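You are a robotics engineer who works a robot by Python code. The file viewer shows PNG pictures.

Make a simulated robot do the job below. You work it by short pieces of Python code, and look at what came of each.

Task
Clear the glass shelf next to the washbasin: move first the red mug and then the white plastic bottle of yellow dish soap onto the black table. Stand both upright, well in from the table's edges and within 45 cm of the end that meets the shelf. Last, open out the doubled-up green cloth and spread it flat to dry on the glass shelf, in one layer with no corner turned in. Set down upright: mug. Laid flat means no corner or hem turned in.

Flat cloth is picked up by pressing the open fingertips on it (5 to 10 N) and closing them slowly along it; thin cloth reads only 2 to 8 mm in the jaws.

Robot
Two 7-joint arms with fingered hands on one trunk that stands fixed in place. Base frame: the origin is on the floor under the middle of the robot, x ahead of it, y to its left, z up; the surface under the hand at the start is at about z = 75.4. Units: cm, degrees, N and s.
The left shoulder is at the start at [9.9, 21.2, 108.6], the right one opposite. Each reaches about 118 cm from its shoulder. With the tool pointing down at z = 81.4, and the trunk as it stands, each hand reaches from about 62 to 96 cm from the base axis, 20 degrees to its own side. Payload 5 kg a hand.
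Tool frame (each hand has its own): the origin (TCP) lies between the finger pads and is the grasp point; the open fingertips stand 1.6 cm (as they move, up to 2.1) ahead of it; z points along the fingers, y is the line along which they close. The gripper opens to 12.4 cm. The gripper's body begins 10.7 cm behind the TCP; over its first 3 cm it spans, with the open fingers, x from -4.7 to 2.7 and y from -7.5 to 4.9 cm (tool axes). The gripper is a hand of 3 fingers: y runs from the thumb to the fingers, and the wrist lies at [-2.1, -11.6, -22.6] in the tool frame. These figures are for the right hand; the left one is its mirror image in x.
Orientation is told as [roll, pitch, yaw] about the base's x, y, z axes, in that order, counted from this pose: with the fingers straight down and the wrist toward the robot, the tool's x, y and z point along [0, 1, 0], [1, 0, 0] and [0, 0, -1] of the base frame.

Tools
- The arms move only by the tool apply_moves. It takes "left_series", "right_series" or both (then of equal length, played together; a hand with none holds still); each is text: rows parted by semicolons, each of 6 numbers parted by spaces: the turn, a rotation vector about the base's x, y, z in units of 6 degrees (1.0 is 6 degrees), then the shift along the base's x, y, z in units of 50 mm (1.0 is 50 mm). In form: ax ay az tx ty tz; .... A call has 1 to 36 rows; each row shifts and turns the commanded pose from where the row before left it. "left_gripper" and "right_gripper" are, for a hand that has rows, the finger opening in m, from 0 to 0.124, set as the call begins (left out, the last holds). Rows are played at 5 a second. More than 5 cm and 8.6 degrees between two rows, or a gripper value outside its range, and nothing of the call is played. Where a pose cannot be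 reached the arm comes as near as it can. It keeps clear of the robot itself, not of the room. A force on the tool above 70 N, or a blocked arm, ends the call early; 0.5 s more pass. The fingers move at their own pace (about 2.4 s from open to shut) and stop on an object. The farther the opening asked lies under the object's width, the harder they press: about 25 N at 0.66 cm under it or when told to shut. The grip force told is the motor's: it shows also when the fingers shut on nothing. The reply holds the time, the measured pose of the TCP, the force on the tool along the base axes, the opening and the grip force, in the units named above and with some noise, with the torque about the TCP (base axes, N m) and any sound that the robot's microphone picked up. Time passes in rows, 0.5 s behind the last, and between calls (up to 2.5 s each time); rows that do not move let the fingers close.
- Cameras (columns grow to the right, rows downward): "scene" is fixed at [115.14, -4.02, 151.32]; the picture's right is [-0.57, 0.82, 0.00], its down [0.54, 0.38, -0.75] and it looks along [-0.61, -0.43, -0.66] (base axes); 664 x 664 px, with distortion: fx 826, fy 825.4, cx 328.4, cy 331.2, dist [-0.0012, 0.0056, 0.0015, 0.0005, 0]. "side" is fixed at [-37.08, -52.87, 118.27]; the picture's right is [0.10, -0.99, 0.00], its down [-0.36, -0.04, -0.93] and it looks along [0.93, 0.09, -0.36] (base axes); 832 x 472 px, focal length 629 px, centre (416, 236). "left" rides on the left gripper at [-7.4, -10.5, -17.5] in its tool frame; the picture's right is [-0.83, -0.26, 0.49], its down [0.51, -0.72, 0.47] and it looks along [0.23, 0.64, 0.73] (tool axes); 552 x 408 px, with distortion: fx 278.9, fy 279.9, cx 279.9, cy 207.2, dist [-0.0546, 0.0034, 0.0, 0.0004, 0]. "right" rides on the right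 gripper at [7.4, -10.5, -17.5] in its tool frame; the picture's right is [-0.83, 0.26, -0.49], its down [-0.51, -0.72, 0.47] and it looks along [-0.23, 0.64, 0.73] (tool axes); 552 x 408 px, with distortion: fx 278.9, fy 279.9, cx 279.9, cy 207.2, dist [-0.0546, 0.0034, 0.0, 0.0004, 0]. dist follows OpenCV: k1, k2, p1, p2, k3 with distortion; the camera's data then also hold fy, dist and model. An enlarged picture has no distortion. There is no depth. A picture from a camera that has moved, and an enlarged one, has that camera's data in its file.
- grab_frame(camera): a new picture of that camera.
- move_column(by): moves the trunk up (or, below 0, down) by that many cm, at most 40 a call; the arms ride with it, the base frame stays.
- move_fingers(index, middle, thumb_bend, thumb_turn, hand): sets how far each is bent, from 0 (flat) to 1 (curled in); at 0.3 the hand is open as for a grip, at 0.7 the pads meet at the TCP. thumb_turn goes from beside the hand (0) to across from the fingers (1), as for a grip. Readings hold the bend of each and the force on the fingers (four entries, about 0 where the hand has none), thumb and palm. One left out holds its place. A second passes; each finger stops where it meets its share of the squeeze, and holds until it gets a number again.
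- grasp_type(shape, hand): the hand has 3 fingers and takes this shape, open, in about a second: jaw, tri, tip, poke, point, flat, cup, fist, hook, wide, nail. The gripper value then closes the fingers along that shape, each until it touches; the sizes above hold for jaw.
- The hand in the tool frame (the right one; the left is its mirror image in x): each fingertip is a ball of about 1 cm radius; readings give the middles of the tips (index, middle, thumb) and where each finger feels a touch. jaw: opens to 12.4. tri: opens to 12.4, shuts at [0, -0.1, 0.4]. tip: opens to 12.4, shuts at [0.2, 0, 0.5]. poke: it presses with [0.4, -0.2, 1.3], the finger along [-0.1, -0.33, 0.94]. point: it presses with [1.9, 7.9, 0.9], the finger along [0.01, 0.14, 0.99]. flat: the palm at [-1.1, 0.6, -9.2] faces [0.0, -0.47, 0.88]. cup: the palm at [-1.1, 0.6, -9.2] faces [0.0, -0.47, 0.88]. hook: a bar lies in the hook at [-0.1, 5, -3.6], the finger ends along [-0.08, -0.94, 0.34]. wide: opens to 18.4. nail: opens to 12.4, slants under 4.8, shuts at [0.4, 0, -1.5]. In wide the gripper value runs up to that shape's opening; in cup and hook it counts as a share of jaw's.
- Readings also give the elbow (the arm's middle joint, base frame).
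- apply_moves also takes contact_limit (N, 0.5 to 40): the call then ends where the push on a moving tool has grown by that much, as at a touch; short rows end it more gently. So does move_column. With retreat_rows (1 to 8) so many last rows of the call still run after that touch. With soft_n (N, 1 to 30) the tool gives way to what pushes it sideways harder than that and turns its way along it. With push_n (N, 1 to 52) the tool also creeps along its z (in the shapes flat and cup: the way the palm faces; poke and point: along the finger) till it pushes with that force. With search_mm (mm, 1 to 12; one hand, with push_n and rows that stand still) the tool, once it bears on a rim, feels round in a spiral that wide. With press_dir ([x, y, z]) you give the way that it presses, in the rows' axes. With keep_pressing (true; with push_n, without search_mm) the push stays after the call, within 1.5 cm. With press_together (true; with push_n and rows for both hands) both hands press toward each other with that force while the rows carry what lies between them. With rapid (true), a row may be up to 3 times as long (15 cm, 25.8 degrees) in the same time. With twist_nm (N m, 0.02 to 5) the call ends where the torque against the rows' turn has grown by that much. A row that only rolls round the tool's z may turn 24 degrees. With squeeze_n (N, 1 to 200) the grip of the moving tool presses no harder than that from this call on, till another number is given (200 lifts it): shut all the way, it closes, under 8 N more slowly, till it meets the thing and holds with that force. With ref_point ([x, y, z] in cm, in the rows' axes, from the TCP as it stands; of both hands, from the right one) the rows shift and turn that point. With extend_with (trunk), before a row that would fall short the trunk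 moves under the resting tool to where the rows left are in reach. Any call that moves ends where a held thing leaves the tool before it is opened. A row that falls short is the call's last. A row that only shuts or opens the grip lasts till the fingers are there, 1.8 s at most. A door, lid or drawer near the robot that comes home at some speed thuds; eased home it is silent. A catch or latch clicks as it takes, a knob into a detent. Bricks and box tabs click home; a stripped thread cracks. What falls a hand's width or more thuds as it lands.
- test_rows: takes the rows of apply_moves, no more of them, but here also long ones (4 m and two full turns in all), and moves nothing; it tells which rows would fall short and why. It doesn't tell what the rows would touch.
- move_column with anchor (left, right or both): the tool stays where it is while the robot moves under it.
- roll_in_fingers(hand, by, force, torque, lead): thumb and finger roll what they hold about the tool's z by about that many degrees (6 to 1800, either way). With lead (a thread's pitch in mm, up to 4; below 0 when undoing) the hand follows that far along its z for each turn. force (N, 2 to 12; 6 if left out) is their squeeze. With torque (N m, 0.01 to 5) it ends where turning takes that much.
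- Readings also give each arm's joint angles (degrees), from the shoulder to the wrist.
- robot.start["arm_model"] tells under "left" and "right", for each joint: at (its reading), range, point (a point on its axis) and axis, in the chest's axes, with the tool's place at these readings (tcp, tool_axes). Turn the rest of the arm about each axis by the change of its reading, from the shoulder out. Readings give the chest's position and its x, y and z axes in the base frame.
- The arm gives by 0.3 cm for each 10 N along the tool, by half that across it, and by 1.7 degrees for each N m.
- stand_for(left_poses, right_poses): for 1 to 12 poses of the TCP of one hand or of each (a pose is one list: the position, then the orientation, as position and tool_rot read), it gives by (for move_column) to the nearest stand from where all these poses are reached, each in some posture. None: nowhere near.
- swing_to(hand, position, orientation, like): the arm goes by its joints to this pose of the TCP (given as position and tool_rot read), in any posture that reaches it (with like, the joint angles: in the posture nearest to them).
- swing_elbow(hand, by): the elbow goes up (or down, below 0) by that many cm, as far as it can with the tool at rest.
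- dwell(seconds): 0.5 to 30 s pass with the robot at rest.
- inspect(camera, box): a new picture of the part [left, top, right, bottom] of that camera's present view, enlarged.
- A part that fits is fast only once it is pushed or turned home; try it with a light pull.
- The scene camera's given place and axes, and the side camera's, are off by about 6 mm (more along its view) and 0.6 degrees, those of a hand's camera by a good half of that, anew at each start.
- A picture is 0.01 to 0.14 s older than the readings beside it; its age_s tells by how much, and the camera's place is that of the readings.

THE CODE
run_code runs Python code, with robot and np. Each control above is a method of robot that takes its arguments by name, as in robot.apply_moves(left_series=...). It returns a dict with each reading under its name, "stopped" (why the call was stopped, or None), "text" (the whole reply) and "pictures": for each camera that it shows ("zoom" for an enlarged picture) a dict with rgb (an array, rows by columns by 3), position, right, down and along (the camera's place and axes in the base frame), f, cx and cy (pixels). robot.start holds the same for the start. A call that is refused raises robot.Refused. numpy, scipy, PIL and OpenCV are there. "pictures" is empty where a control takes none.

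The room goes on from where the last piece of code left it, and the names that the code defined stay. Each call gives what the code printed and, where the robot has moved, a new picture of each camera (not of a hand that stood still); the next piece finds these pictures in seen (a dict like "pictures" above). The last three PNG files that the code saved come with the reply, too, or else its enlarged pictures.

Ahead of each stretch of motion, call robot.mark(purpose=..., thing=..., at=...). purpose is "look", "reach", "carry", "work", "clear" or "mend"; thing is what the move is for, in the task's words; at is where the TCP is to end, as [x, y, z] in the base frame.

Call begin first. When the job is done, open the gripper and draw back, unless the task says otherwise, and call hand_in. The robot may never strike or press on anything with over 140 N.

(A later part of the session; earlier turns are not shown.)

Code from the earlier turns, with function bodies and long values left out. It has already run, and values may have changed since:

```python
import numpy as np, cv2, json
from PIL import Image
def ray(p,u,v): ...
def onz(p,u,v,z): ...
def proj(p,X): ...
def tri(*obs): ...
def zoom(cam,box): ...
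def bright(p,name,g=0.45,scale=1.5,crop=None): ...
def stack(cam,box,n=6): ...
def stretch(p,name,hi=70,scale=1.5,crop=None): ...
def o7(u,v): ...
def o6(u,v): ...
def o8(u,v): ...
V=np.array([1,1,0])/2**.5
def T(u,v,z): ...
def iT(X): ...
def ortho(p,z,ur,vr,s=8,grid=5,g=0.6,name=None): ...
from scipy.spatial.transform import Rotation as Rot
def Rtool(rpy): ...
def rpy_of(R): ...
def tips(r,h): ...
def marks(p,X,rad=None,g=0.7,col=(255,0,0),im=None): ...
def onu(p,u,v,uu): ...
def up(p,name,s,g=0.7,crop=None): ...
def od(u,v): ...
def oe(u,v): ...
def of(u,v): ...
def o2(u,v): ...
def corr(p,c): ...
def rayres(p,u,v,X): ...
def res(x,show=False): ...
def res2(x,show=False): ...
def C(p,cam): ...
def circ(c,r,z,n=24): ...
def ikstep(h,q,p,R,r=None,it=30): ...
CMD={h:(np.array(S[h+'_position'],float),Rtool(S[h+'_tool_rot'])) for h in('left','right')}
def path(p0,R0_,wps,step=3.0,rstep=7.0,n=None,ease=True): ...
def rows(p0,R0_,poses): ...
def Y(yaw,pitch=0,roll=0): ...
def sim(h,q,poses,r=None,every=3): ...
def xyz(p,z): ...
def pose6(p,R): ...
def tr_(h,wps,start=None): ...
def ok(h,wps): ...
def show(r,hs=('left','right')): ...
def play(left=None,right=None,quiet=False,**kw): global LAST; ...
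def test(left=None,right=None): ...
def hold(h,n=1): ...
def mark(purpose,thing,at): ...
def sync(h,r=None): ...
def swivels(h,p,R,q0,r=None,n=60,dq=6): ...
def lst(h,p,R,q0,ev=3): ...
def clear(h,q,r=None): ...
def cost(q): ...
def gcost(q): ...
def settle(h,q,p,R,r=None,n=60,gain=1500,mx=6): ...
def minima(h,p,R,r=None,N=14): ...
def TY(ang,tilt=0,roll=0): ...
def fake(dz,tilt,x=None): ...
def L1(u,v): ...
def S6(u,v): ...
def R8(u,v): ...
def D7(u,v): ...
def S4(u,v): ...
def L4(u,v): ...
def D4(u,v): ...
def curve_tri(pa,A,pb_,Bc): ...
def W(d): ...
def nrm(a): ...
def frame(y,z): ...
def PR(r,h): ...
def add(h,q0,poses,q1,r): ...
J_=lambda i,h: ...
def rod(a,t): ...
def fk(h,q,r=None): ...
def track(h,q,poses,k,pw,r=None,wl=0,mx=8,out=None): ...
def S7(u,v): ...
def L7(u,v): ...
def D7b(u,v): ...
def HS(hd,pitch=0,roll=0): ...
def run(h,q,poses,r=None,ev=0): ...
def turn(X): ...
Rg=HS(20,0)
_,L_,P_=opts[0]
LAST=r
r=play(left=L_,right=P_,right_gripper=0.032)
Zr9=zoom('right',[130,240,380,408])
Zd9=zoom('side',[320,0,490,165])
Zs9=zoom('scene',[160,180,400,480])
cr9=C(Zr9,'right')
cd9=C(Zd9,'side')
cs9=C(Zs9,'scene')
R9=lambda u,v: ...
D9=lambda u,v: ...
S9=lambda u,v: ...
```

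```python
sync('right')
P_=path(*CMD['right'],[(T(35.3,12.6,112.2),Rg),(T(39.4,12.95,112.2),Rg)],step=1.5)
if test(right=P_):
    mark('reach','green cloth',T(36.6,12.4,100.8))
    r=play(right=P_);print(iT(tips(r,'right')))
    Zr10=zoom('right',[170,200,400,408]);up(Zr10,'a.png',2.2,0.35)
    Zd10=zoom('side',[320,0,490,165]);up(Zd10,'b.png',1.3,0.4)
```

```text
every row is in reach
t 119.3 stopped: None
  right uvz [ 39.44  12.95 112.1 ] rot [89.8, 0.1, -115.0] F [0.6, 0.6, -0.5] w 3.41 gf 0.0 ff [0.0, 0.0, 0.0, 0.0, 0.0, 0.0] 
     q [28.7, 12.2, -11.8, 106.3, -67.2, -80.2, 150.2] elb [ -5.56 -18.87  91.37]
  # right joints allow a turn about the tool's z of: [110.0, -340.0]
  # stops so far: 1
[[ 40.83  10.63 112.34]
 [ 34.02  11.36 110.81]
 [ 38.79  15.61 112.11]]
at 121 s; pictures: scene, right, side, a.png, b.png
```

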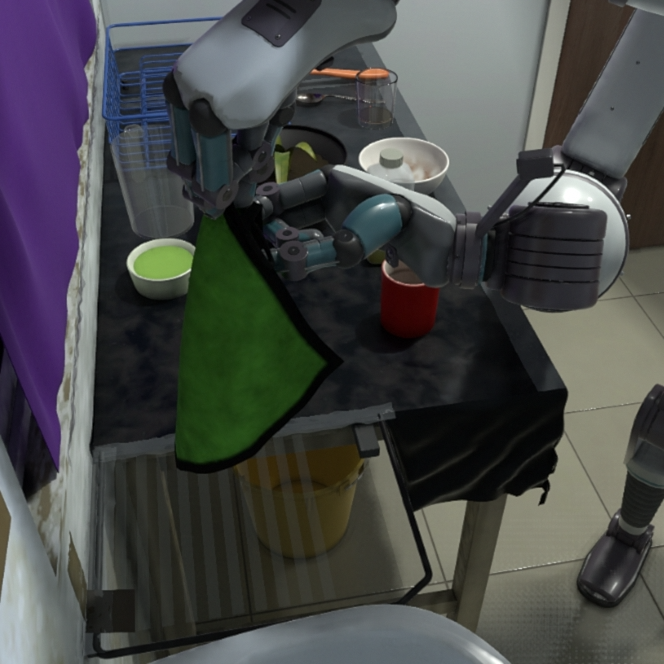

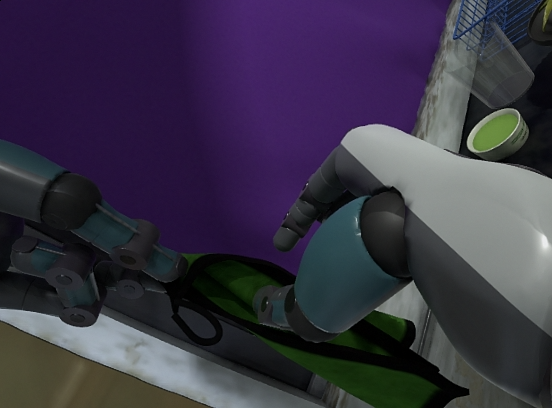

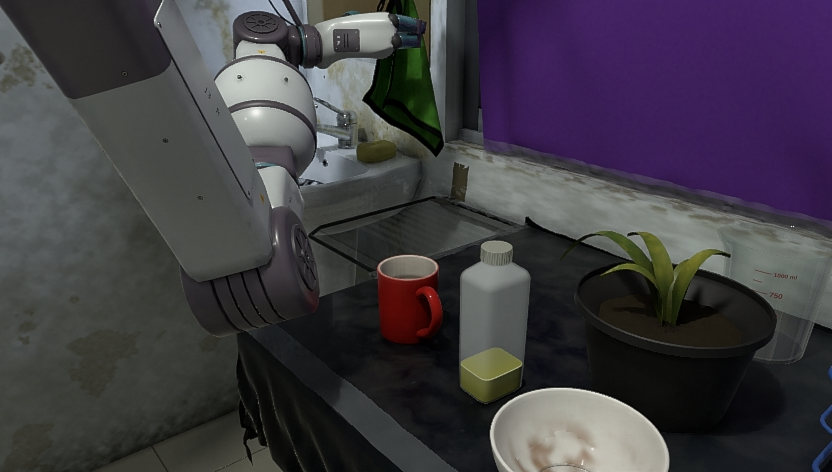

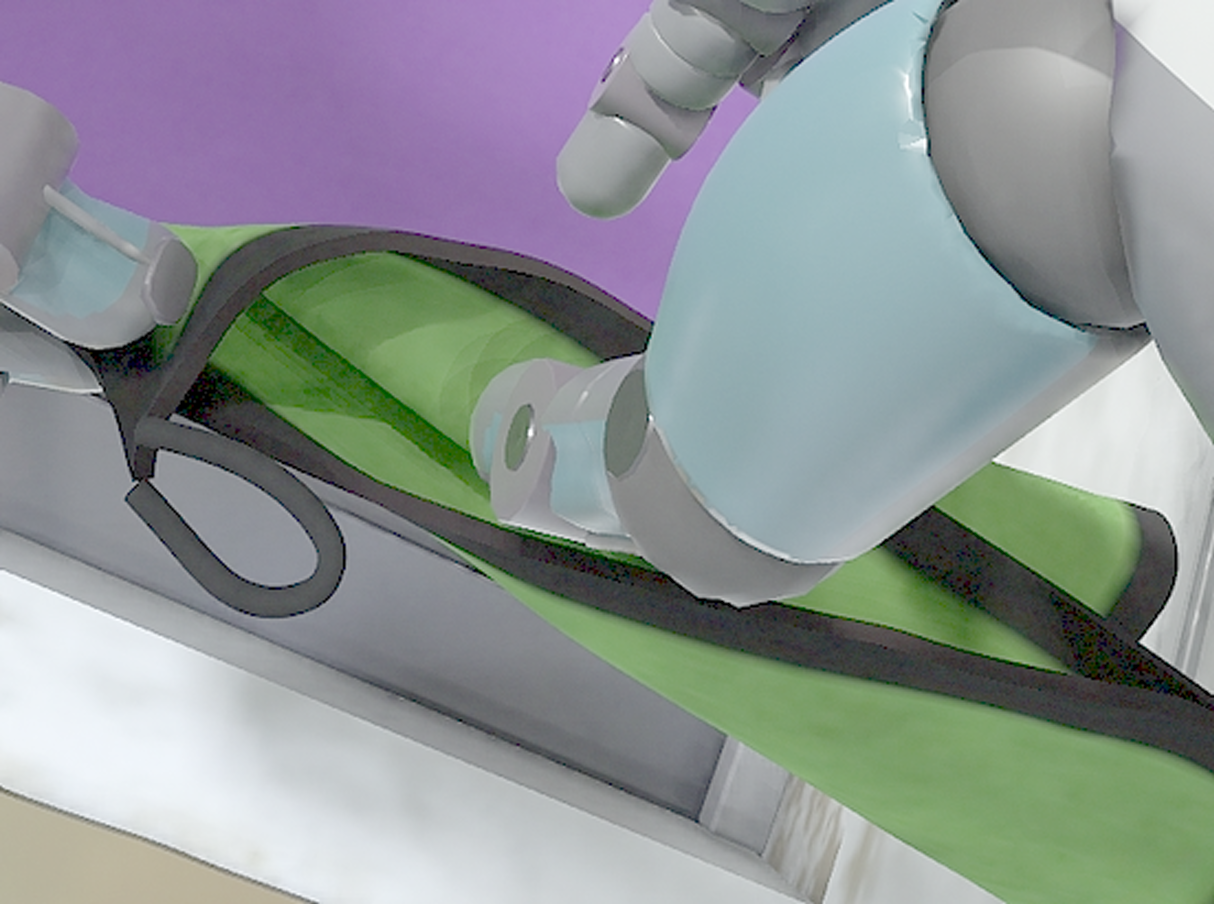

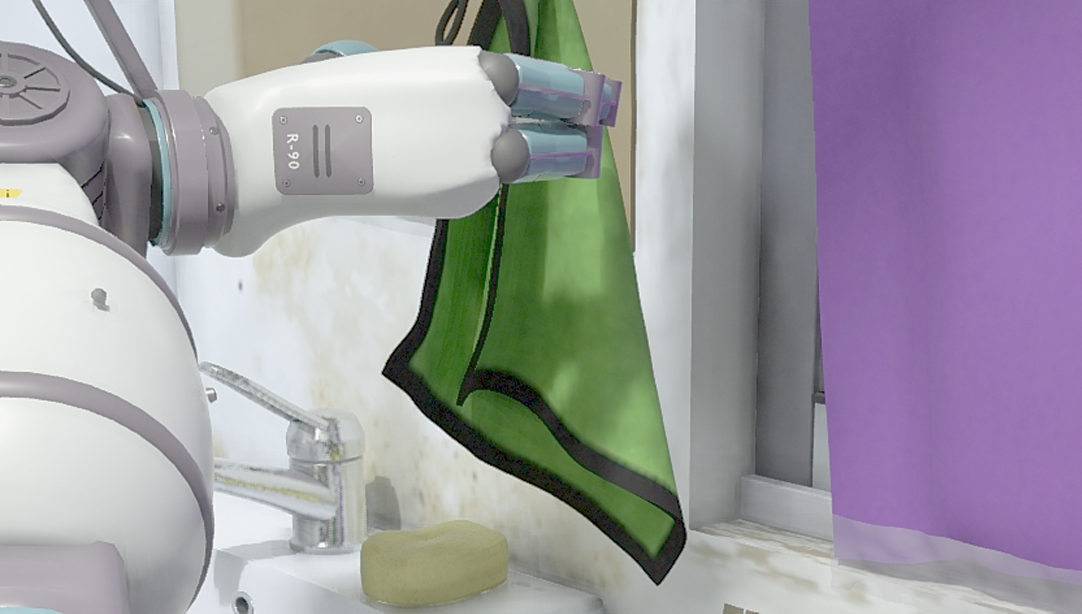

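```python
P_=path(*CMD['right'],[(T(38.7,12.8,108),Rg),(T(38.2,12.5,104.5),Rg),(T(37.8,12.3,101.8),Rg)],step=1.2)
print(run('right',LAST['right_joint angles'],P_,ev=4)[1:])
if test(right=P_):
    r=play(right=P_,right_gripper=0.018);print(iT(tips(r,'right')))
    Zr11=zoom('right',[170,200,400,408]);up(Zr11,'a.png',2.2,0.35)
    Zd11=zoom('side',[340,20,470,165]);up(Zd11,'b.png',1.3,0.4)
    Zl11=zoom('left',[230,260,400,408]);up(Zl11,'c.png',2,0.35)
```

```text
0 [ 28.  11. -11. 106. -68. -79. 151.] [ -6. -19.  91.] 6.6 table
      4 [ 25.   9. -10. 104. -72. -76. 155.] [ -9. -19.  90.] 6.9 table
      8 [ 23.   7.  -8. 101. -75. -73. 159.] [-12. -19.  89.] 7.7 table
      10 [ 22.   6.  -8. 100. -77. -72. 161.] [-13. -19.  89.] 8.2 table
((np.float64(6.6), 'table'), np.float64(6.824609020121165e-10))
every row is in reach
t 128.0 stopped: None
  right uvz [ 37.75  12.24 101.87] rot [89.9, 0.2, -115.0] F [0.4, 0.8, -0.1] w 1.78 gf 0.0 ff [0.0, 0.1, 0.0, 0.0, 0.0, 0.0] 
     q [23.0, 12.0, -13.5, 100.1, -71.5, -78.4, 162.4] elb [ -9.09 -21.58  90.12]
  # right joints allow a turn about the tool's z of: [110.0, -340.0]
  # stops so far: 1
[[ 38.82  10.77 102.22]
 [ 32.23  10.75 100.51]
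 [ 37.47  14.15 101.89]]
at 129 s; pictures: scene, right, side, a.png, b.png, c.png
```

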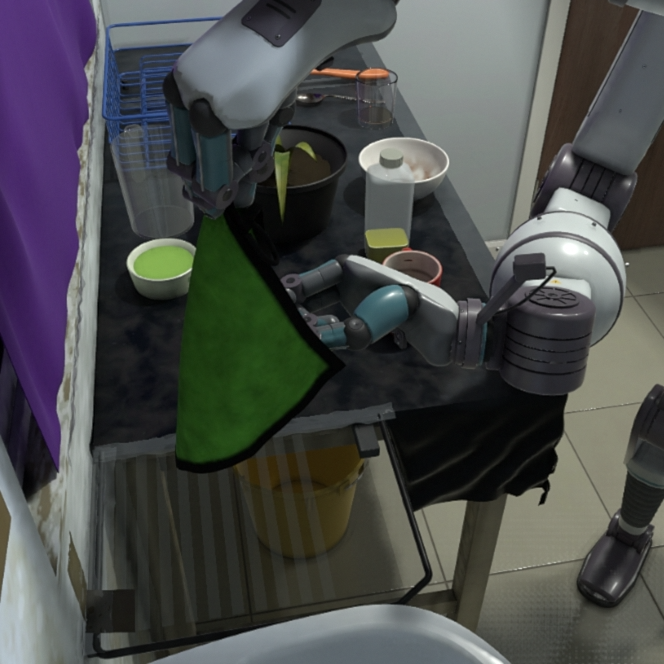

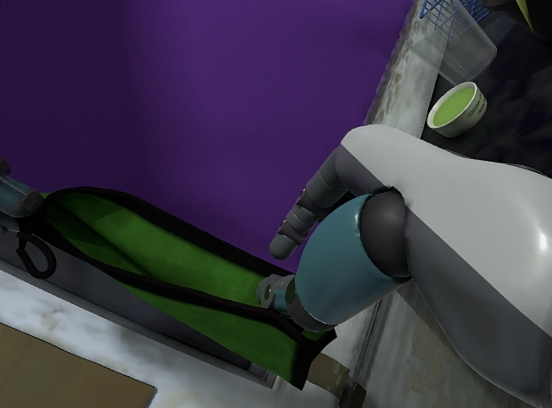

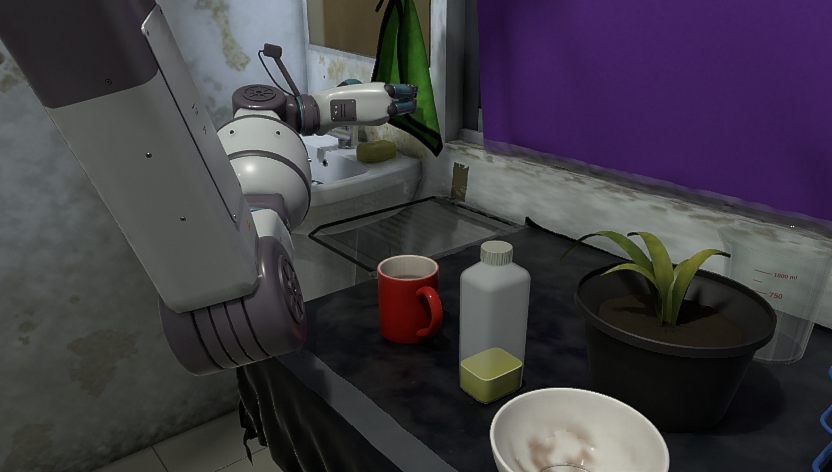

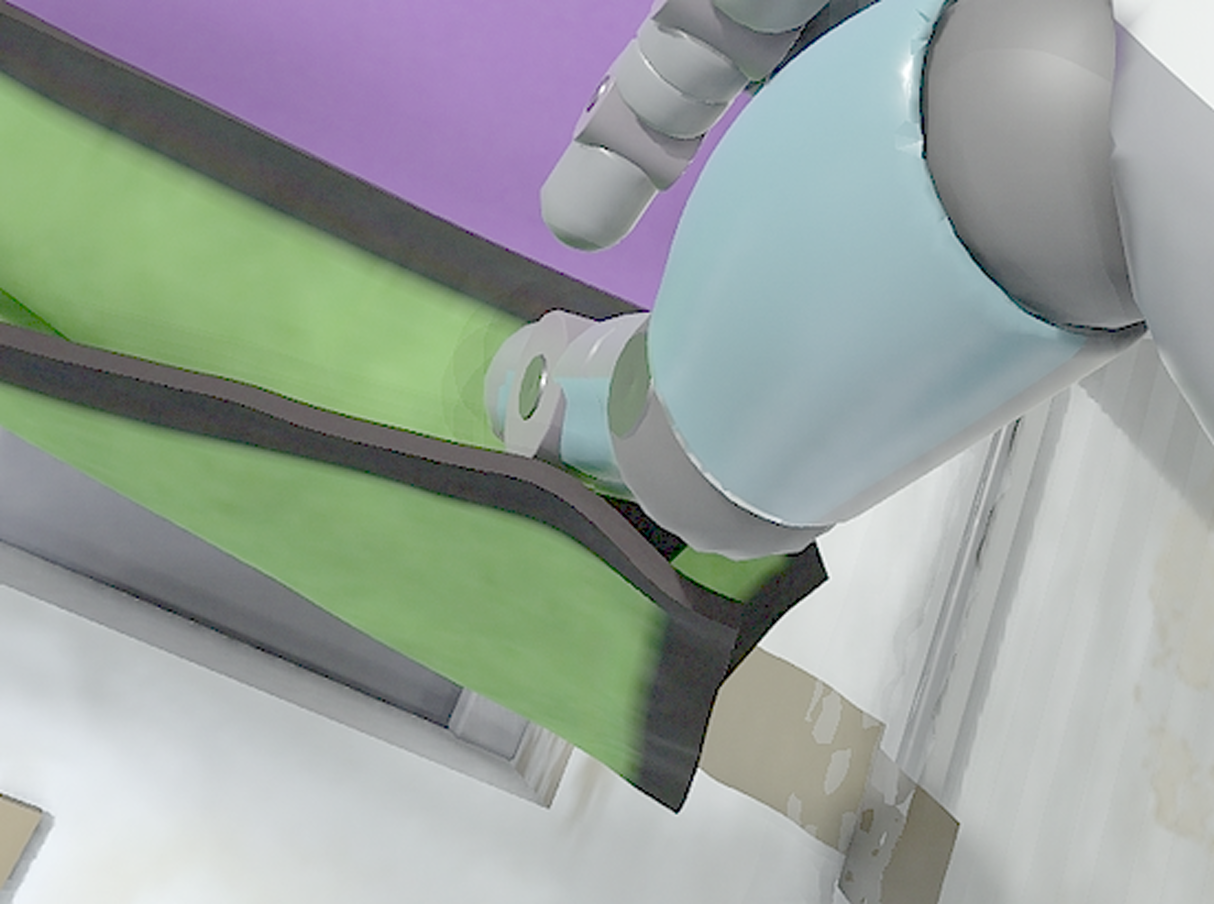

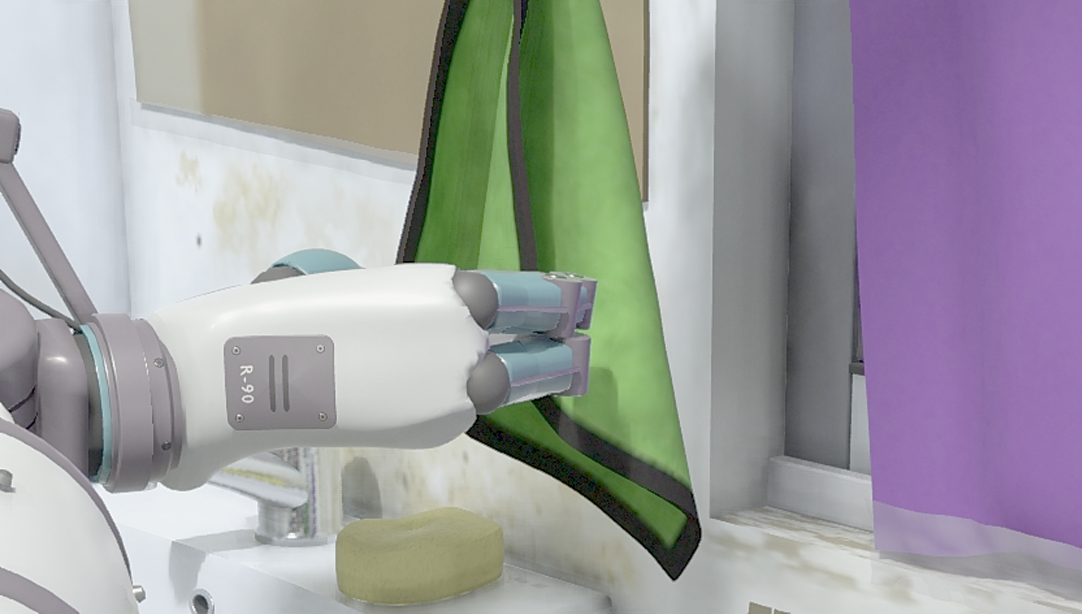

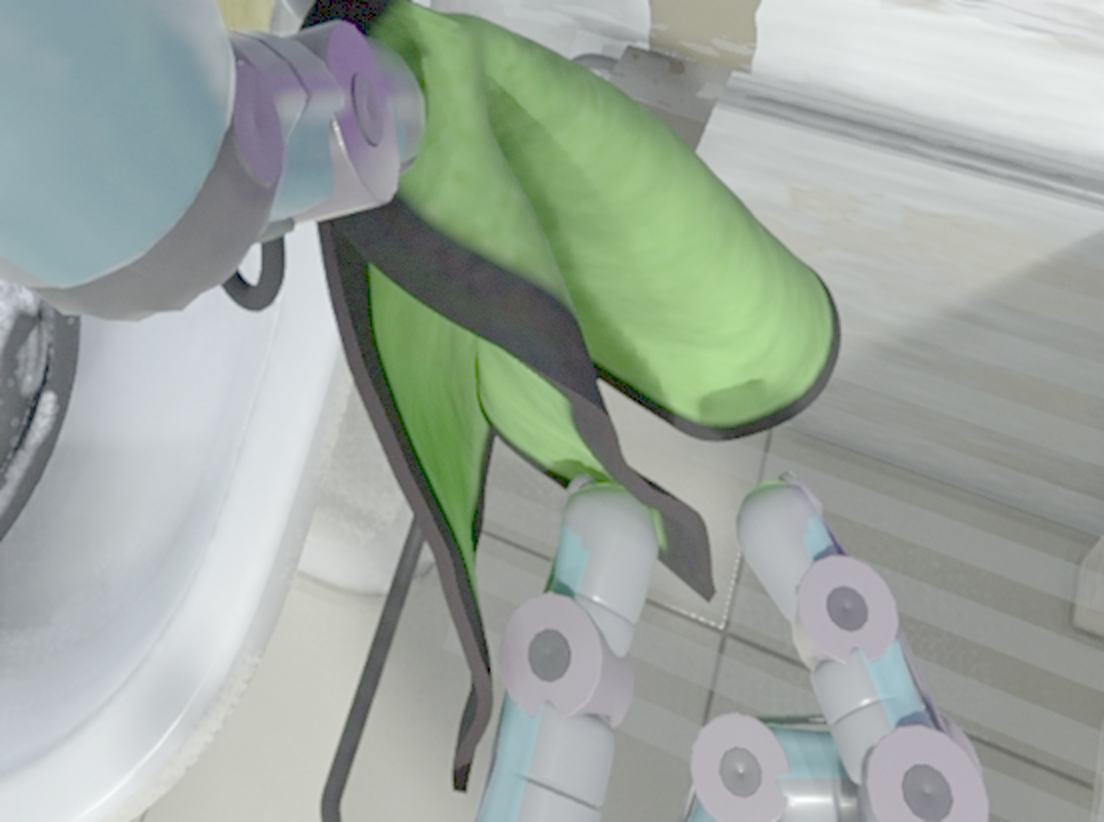

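```python
cr=C(Zr11,'right');cd_=C(Zd11,'side');cl_=C(Zl11,'left')
R_=lambda u,v:(cr,u/2.2,v/2.2);D_=lambda u,v:(cd_,u/1.3,v/1.3);L__=lambda u,v:(cl_,u/2,v/2)
print('hem side/right');curve_tri(D_,[(517,60),(518,150),(524,210),(529,265)],R_,[(0,5),(200,105),(400,203),(520,262),(640,312),(760,360)])
print('hem right/left');curve_tri(R_,[(200,105),(400,203),(520,262),(640,312)],L__,[(590,400),(610,440),(625,465),(660,487),(700,515),(710,560),(712,597)])
print('valley');curve_tri(L__,[(482,400),(520,455),(565,485)],D_,[(505,380),(535,402),(565,445),(620,478),(690,510)])
for z in(98,99,100,101): print(z,iT(onz(*L__(712,597),z)),iT(onz(*L__(662,550),z)))
tp=tips(LAST,'right')
Image.fromarray(cv2.resize(marks(cl_,np.r_[tp,[(tp[0]+tp[2])/2]],rad=1.0,g=0.35),None,fx=2,fy=2)).save('a.png')
Zs11=zoom('scene',[250,250,370,370]);up(Zs11,'b.png',1.3,0.35)
```

```text
hem side/right
(517, 60) [ 37.9   12.87 111.28] [0.02, 0.02] [90. 50.]
(518, 150) [ 37.8   12.75 107.81] [0.01, 0.01] [291. 150.]
(524, 210) [ 37.98  12.63 105.48] [0.01, 0.01] [413. 210.]
(529, 265) [ 38.11  12.52 103.29] [0.0, 0.0] [522. 263.]
hem right/left
(200, 105) [ 37.96  12.8  109.43] [0.0, 0.0] [639. 474.]
(400, 203) [ 38.26  12.59 105.69] [0.0, 0.0] [674. 497.]
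(520, 262) [ 38.44  12.46 103.22] [0.0, 0.0] [693. 510.]
(640, 312) [ 38.14  12.27 100.82] [0.0, 0.0] [707. 545.]
valley
(482, 400) [40.34 18.43 97.6 ] [0.77, 0.77] [505. 380.]
(520, 455) [39.35 17.03 97.9 ] [0.71, 0.71] [505. 380.]
(565, 485) [38.84 15.88 98.09] [0.42, 0.42] [505. 380.]
98 [37.42 12.18 98.  ] [37.96 13.53 98.  ]
99 [37.35 12.09 99.  ] [37.87 13.4  99.  ]
100 [ 37.27  12.   100.  ] [ 37.78  13.28 100.  ]
101 [ 37.19  11.9  101.  ] [ 37.69  13.15 101.  ]
at 129 s; pictures: a.png, b.png
```

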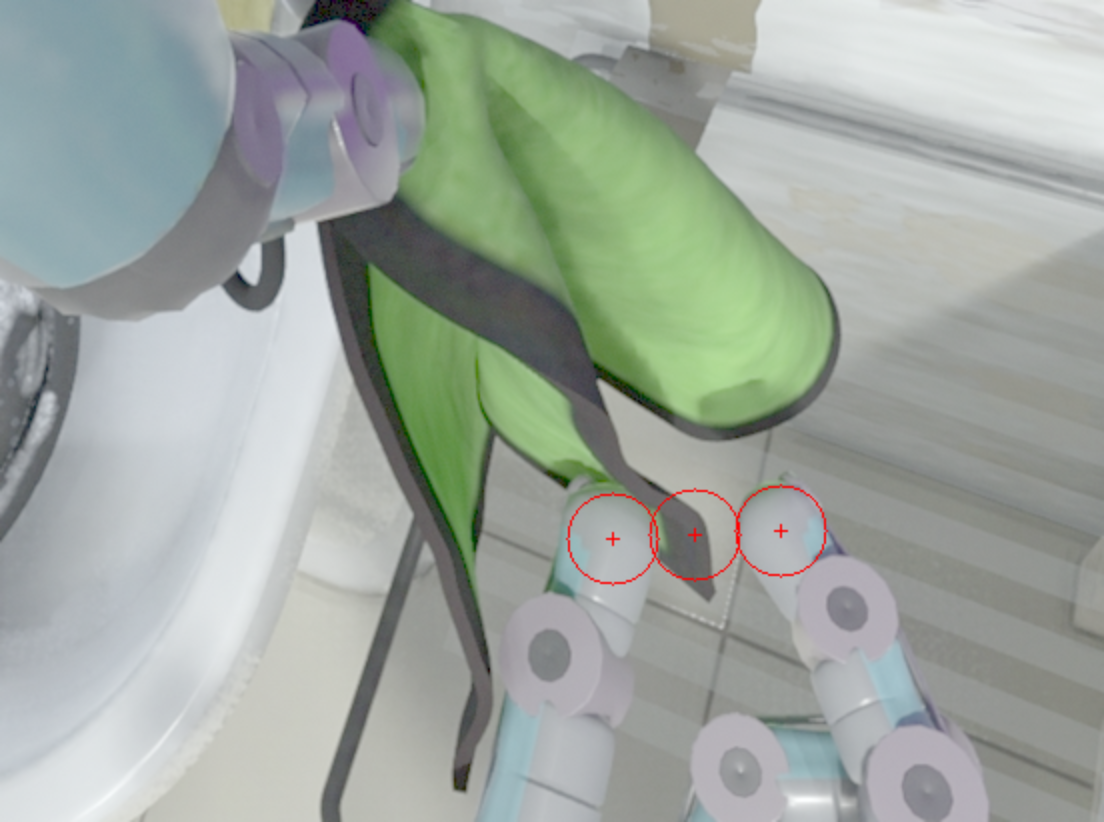

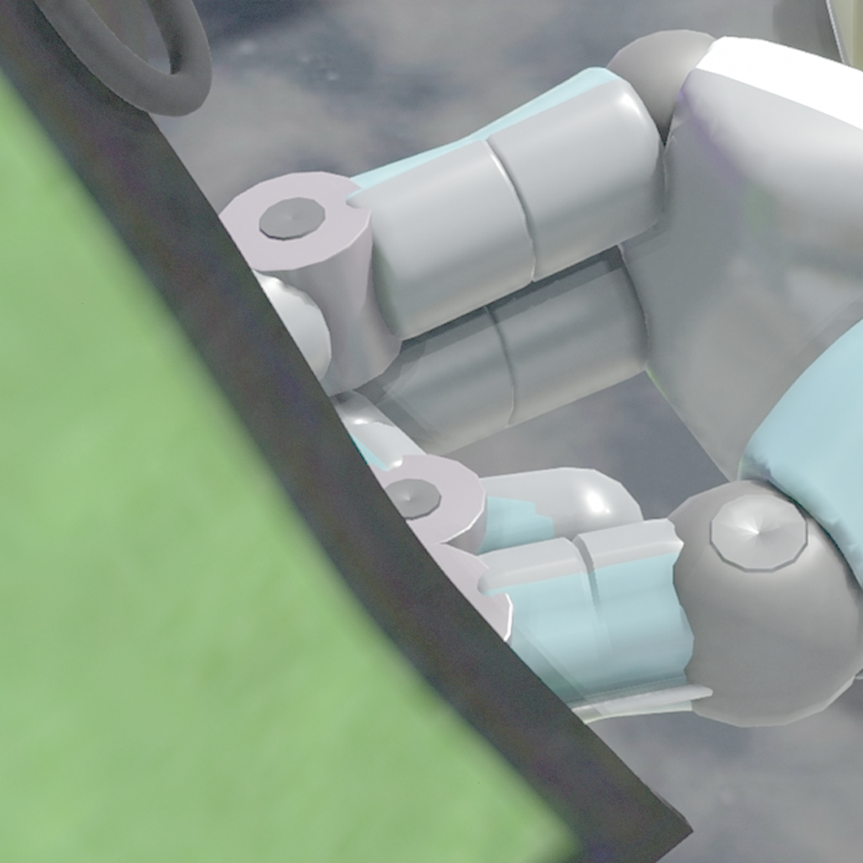

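```python
Rg2=HS(40,0);th=np.array(LAST['right_fingertips'][2])
pg2=T(36.5,15.4,101.0)-Rg2@th
P_=path(*CMD['right'],[(pg2,Rg2)],step=1.0,rstep=4)
print(iT(pg2),run('right',LAST['right_joint angles'],P_,ev=4)[1:])
if test(right=P_):
    mark('reach','green cloth',pg2)
    r=play(right=P_);tp=tips(r,'right');print(iT(tp))
    Zr12=zoom('right',[170,200,400,408]);Zr12=zoom('right',[170,200,400,408]);up(Zr12,'a.png',2,0.35)
    Zl12=zoom('left',[240,280,380,408])
    Image.fromarray(cv2.resize(marks(C(Zl12,'left'),np.r_[tp,[(tp[0]+tp[2])/2]],g=0.35),None,fx=2,fy=2)).save('b.png')
```

```text
0 [ 22.  12. -13. 101. -71. -75. 162.] [-10. -23.  90.] 6.7 table
      4 [ 17.  15.  -9. 106. -64. -59. 160.] [-11. -27.  89.] 6.5 mug
      5 [ 16.  15.  -8. 106. -63. -56. 160.] [-12. -28.  89.] 6.2 mug
[ 37.42  13.7  100.99] ((np.float64(6.2), 'mug'), np.float64(5.156521457884038e-09))
every row is in reach
t 131.0 stopped: None
  right uvz [ 37.24  13.51 101.  ] rot [89.8, 0.1, -95.2] F [-0.1, 0.0, -0.1] w 1.78 gf 0.1 ff [0.0, 0.0, 0.0, 0.0, 0.0, 0.1] 
     q [16.9, 21.0, -13.9, 106.3, -59.7, -62.3, 163.5] elb [ -7.32 -30.61  91.11]
  # right joints allow a turn about the tool's z of: [160.0, -270.0]
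  # stops so far: 1
[[ 38.75  12.49 101.36]
 [ 32.55  10.23  99.65]
 [ 36.33  15.21 101.01]]
at 134 s; pictures: scene, right, side, a.png, b.png
```

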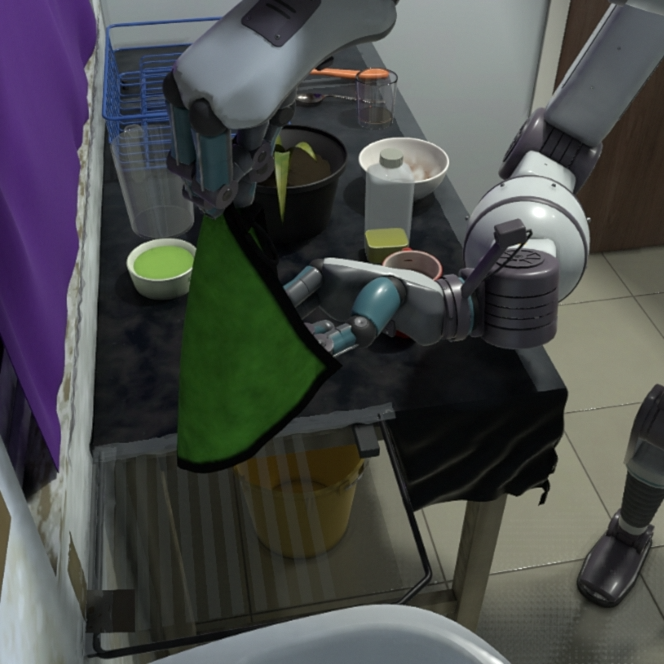

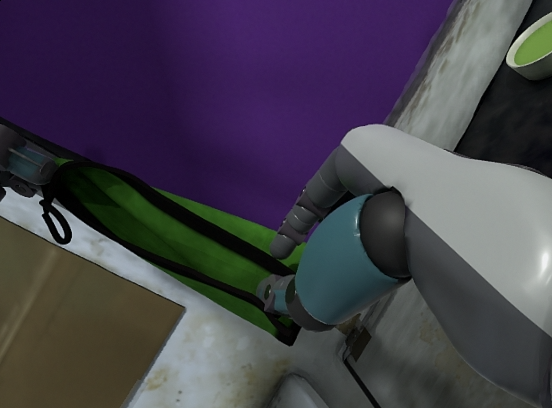

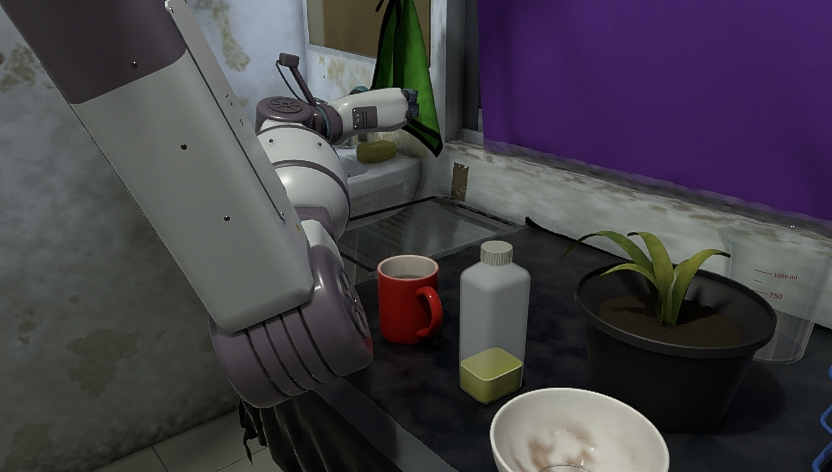

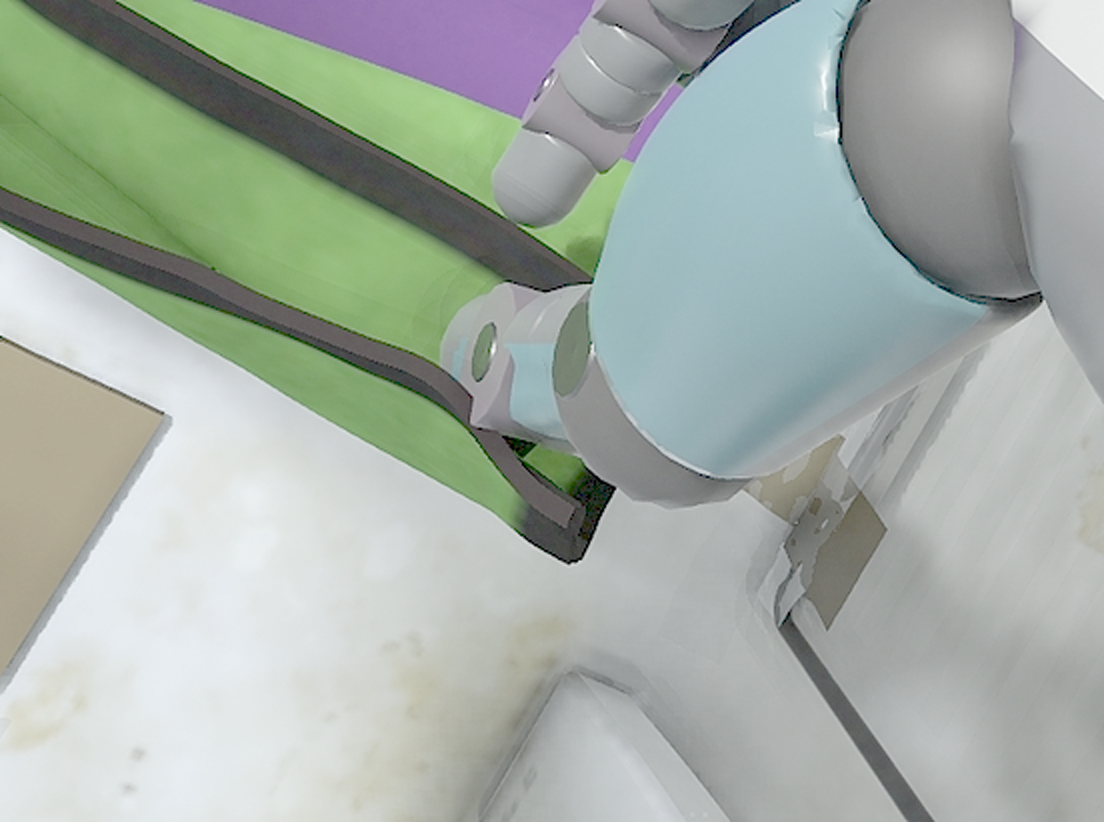

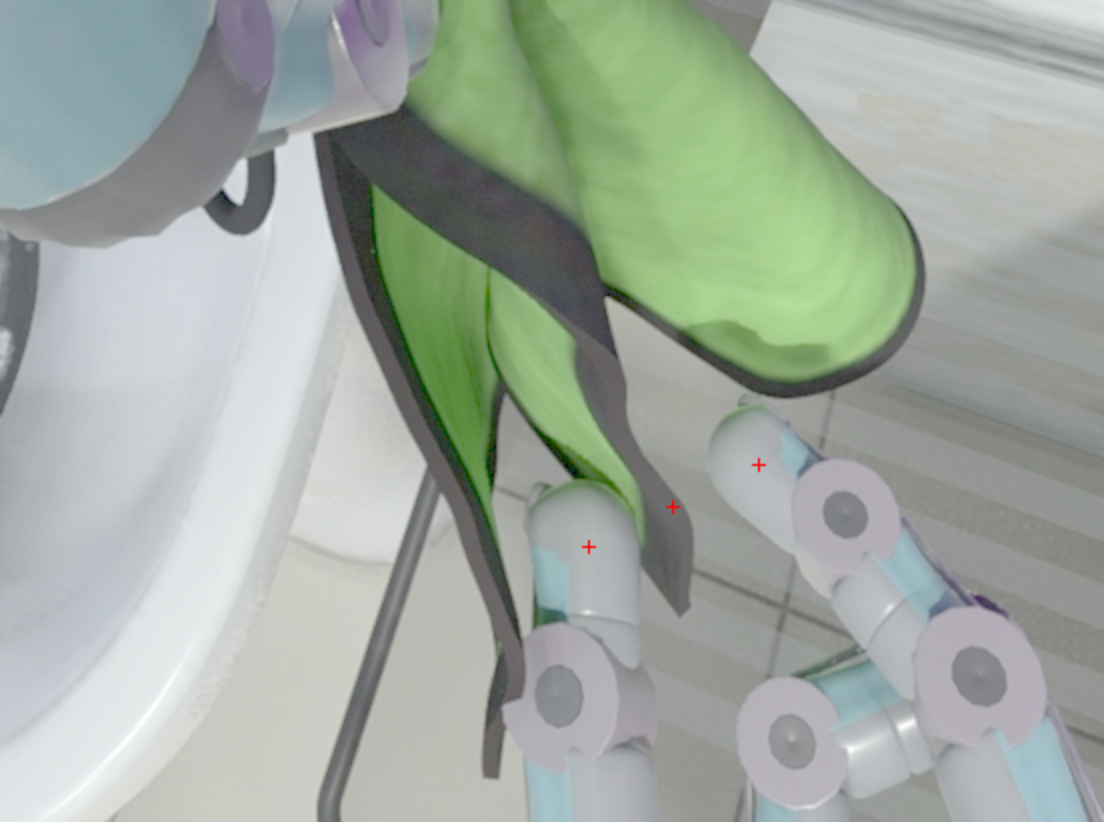

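```python
cr=C(Zr12,'right');cl_=C(Zl12,'left')
R_=lambda u,v:(cr,u/2,v/2);L__=lambda u,v:(cl_,u/2,v/2)
pr,Rr_=PR(LAST,'right')
Bc=np.array([(620,400),(630,440),(660,478),(683,510),(689,550),(686,605)],float);t=np.linspace(0,len(Bc)-1,200);Bi=np.stack([np.interp(t,range(len(Bc)),Bc[:,k]) for k in(0,1)],1)
for a in[(300,112),(400,165),(490,212),(540,245),(590,278)]:
    rs=[tri(R_(*a),L__(*b)) for b in Bi];i=int(np.argmin([x[1][0] for x in rs]));print(a,iT(rs[i][0]),'tool',Rr_.T@(rs[i][0]-pr),np.round(Bi[i]))
for z in(98.3,99,99.7): X=onz(*L__(684,612),z);print(z,iT(X),Rr_.T@(X-pr),Rr_.T@(onz(*L__(640,545),z+1)-pr))
print(LAST['right_fingertips'])
```

```text
(300, 112) [ 37.34  13.3  106.39] tool [ 5.39  0.22 -0.08] [665. 485.]
(400, 165) [ 37.31  13.26 104.27] tool [ 3.27  0.23 -0.12] [680. 506.]
(490, 212) [ 36.51  13.1  102.51] tool [ 1.51 -0.16 -0.83] [688. 570.]
(540, 245) [ 36.04  13.12 101.51] tool [ 0.51 -0.47 -1.18] [686. 604.]
(590, 278) [ 36.17  13.26 100.28] tool [-0.73 -0.49 -0.99] [686. 599.]
98.3 [36.03 13.53 98.3 ] [-2.7  -0.78 -0.91] [-1.7  -1.08  0.32]
99 [36.   13.44 99.  ] [-2.   -0.73 -0.99] [-1.   -1.02  0.21]
99.7 [35.97 13.35 99.7 ] [-1.3  -0.68 -1.07] [-0.3  -0.97  0.11]
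[[0.36, 1.75, 0.5], [-1.37, -0.48, -5.7], [0.01, -1.89, 0.39]]
at 134 s; pictures: none, as the robot has not moved
```

```python
p,R=CMD['right'];p2=p+R@np.array([-0.3,-0.5,0.1])
mark('work','green cloth',p2)
r=play(right=[(p+(p2-p)*s,R) for s in(.35,.7,1,1,1,1)],right_gripper=0.0,squeeze_n=12)
tp=tips(r,'right');print(r['right_fingertips'])
Zl13=zoom('left',[240,280,380,408])
Image.fromarray(cv2.resize(marks(C(Zl13,'left'),np.r_[tp,[(tp[0]+tp[2])/2]],g=0.35),None,fx=2,fy=2)).save('b.png')
```

```text
t 136.2 stopped: None
  right uvz [ 37.14  14.16 100.76] rot [89.8, 0.1, -95.2] F [0.1, 0.4, 0.5] w 0.03 gf 12.0 ff [0.0, 0.0, 0.0, 0.0, 0.0, 0.0] 
     q [17.2, 20.5, -14.2, 105.8, -60.2, -62.3, 163.6] elb [ -7.9  -30.21  91.28]
  # right joints allow a turn about the tool's z of: [160.0, -270.0]
  # stops so far: 1
[[0.46, 0.79, 0.64], [-1.32, -0.47, -6.23], [0.11, -1.12, 0.54]]
at 137 s; pictures: scene, right, side, b.png
```

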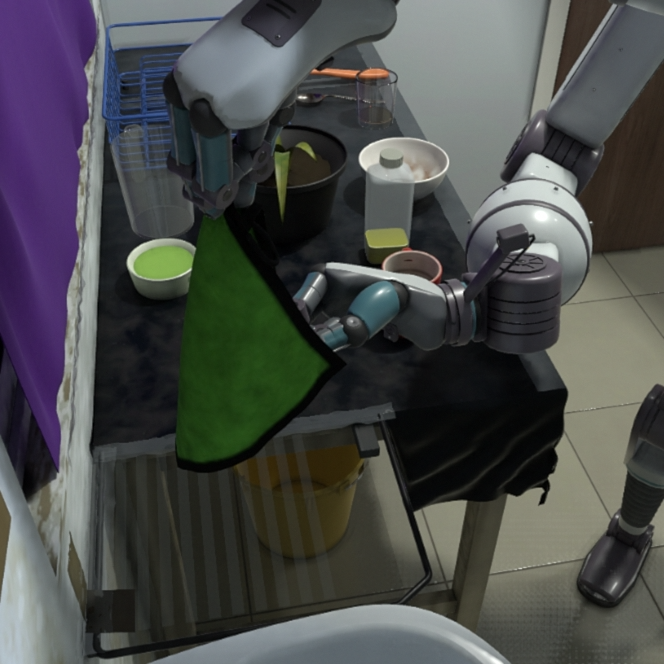

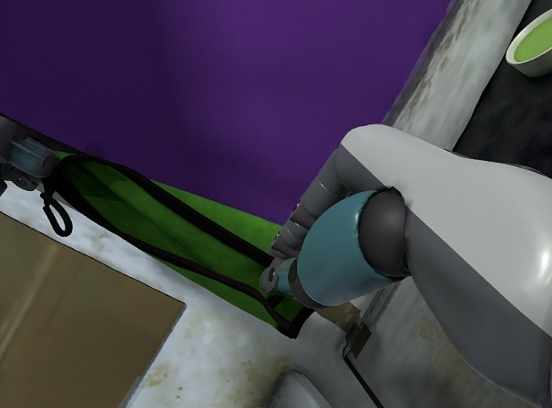

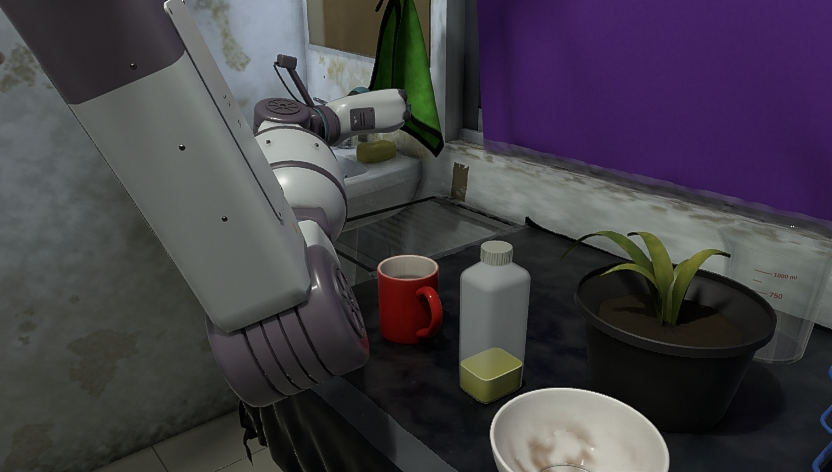

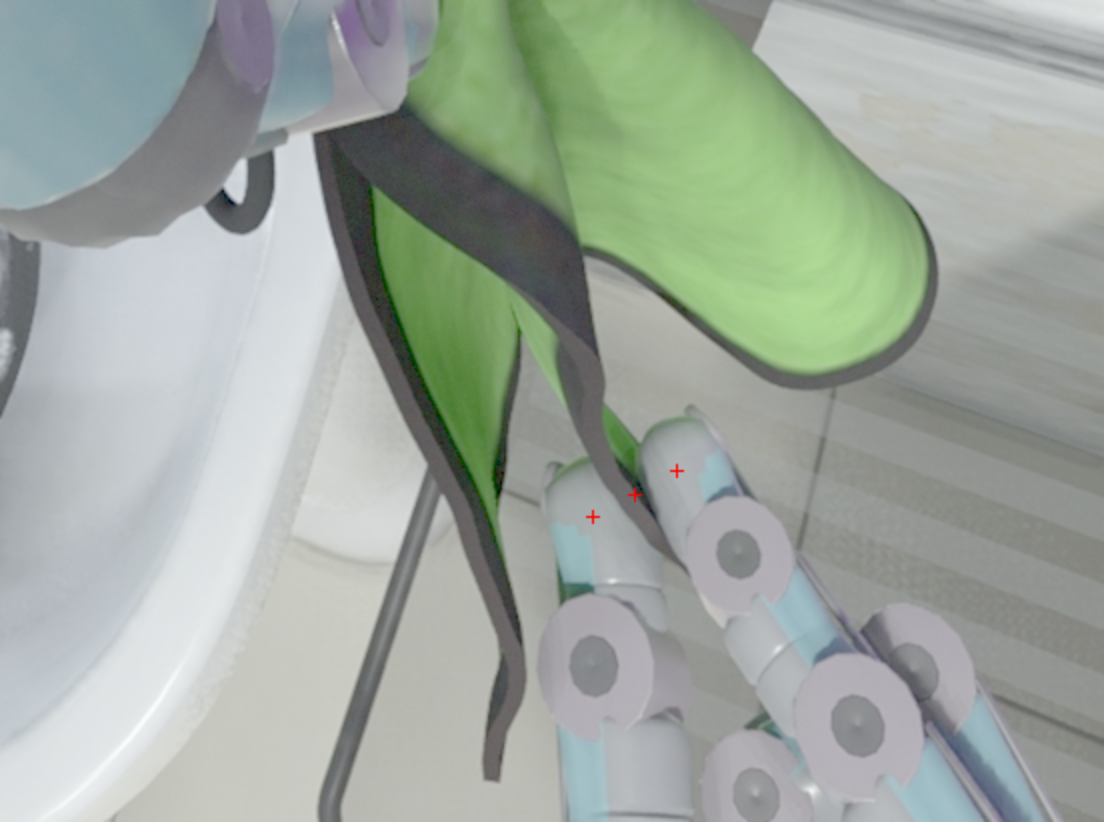

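```python
sync('left');sync('right')
def pinch(h,r=None):
    r=r or LAST;f=np.array(r[h+'_fingertips']);return (f[0]+f[2])/2
kl,kr=pinch('left'),pinch('right')
def smooth(t): return 0.5*t+0.5*(3*t**2-2*t**3)
def slerpR(Ra,Rb_,s): return Rot.from_rotvec(Rot.from_matrix(Rb_@Ra.T).as_rotvec()*s).as_matrix()@Ra
def spread(plf,Rlf,Rrf,dist=19.0,n=26,lag=1.0):
    (pl0,Rl0),(pr0,Rr0)=CMD['left'],CMD['right'];a0=pl0+Rl0@kl;d0=pr0+Rr0@kr-a0;l0=np.linalg.norm(d0);d0=d0/l0;d1=-V
    om=np.arccos(d0@d1);Ls=[];Rs=[]
    for i in range(1,n+1):
        s=smooth(i/n);a=a0+(plf-a0)*s;d=(np.sin((1-s)*om)*d0+np.sin(s*om)*d1)/np.sin(om);l=l0+(dist-l0)*s-1.0*np.sin(np.pi*s)
        Rl=slerpR(Rl0,Rlf,s);Rr=slerpR(Rr0,Rrf,s**lag)
        Ls.append((a-Rl@kl,Rl));Rs.append((a+d*l-Rr@kr,Rr))
    return Ls,Rs
for uu,zz,Rrf,lag in((42,118,TY(10,30,5),1),(42,122,TY(10,30,5),1),(42,122,TY(10,30,5),1.6),(45,122,TY(15,25,5),1.3),(38,122,TY(5,35,5),1.5)):
    Ls,Rs=spread(T(uu,22.5,zz),TY(0,0,-15),Rrf,lag=lag)
    print(uu,zz,lag);print(run('right',LAST['right_joint angles'],Rs,ev=6)[1:]);test(left=Ls,right=Rs)
```

```text
42 118 1
      0 [ 16.  20. -13. 107. -60. -61. 160.] [ -9. -30.  91.] 5.3 mug
      6 [ 13.  24.  -6. 115. -46. -58. 135.] [ -8. -35.  92.] 5.8 mug
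      12 [ 13.  39.  -5. 123. -24. -66. 108.] [ -0. -43.  98.] 3.7 bottle
      18 [ 21.  55.  -7. 126.  -3. -76.  86.] [  9. -46. 108.] 8.8 bottle
      24 [ 35.  61. -14. 124.  10. -84.  69.] [ 14. -45. 115.] 13.0 bottle
      25 [ 37.  61. -15. 123.  11. -84.  67.] [ 14. -44. 115.] 13.3 bottle
((np.float64(3.2), 'bottle'), np.float64(1.5160328526244553e-08))
every row is in reach
42 122 1
      0 [ 16.  20. -13. 107. -60. -61. 160.] [ -9. -30.  91.] 5.4 mug
      6 [ 13.  25.  -6. 116. -45. -58. 134.] [ -8. -35.  92.] 6.3 bottle
      12 [ 14.  40.  -5. 124. -22. -68. 107.] [  1. -42.  99.] 4.2 bottle
      18 [ 24.  55.  -6. 127.  -0. -78.  84.] [ 10. -45. 109.] 9.1 bottle
      24 [ 39.  61. -14. 124.  14. -86.  66.] [ 15. -44. 116.] 13.9 bottle
      25 [ 41.  61. -15. 123.  15. -87.  64.] [ 15. -43. 117.] 14.3 bottle
((np.float64(3.6), 'bottle'), np.float64(2.1855283629917012e-08))
every row is in reach
42 122 1.6
      0 [ 17.  19. -12. 106. -60. -61. 162.] [ -9. -30.  91.] 5.4 mug
      6 [ 13.  18.  -4. 113. -53. -55. 145.] [-11. -31.  90.] 6.0 mug
      12 [ 12.  30.  -1. 123. -31. -62. 117.] [ -5. -39.  94.] 4.1 bottle
      18 [ 20.  50.  -2. 127.  -5. -75.  90.] [  7. -45. 106.] 6.3 bottle
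      24 [ 38.  60. -12. 124.  13. -86.  67.] [ 15. -43. 115.] 13.2 bottle
      25 [ 41.  61. -14. 123.  14. -88.  64.] [ 15. -43. 116.] 13.8 bottle
((np.float64(4.0), 'bottle'), np.float64(5.759686052045769e-08))
every row is in reach
45 122 1.3
      0 [ 17.  19. -12. 106. -60. -61. 162.] [ -9. -30.  91.] 5.4 mug
      6 [ 13.  21.  -4. 114. -48. -55. 140.] [ -9. -33.  91.] 5.6 mug
      12 [ 13.  39.  -2. 122. -22. -62. 113.] [ -0. -42.  98.] 3.5 bottle
      18 [ 22.  60.  -5. 123.   7. -70.  89.] [ 10. -48. 112.] 12.6 bottle
      24 [ 43.  66. -16. 118.  25. -78.  64.] [ 16. -45. 120.] 15.6 wall
      25 [ 45.  66. -18. 117.  26. -80.  61.] [ 16. -45. 120.] 15.3 wall
((np.float64(3.0), 'bottle'), np.float64(1.3918971062949546e-07))
every row is in reach
38 122 1.5
      0 [ 17.  19. -12. 106. -61. -61. 162.] [ -9. -30.  90.] 5.5 mug
      6 [ 12.  18.  -5. 114. -54. -56. 144.] [-12. -32.  90.] 6.5 mug
      12 [ 12.  28.  -2. 125. -35. -65. 115.] [ -6. -38.  93.] 5.5 bottle
      18 [ 20.  44.  -3. 131. -15. -81.  86.] [  5. -41. 102.] 2.9 bottle
      24 [ 36.  52. -11. 130.  -1. -95.  64.] [ 13. -40. 109.] 6.6 bottle
      25 [ 38.  52. -12. 130.  -0. -96.  61.] [ 14. -39. 110.] 7.2 bottle
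((np.float64(2.9), 'bottle'), np.float64(1.659743125220146e-08))
every row is in reach
at 143 s; pictures: scene, side
```

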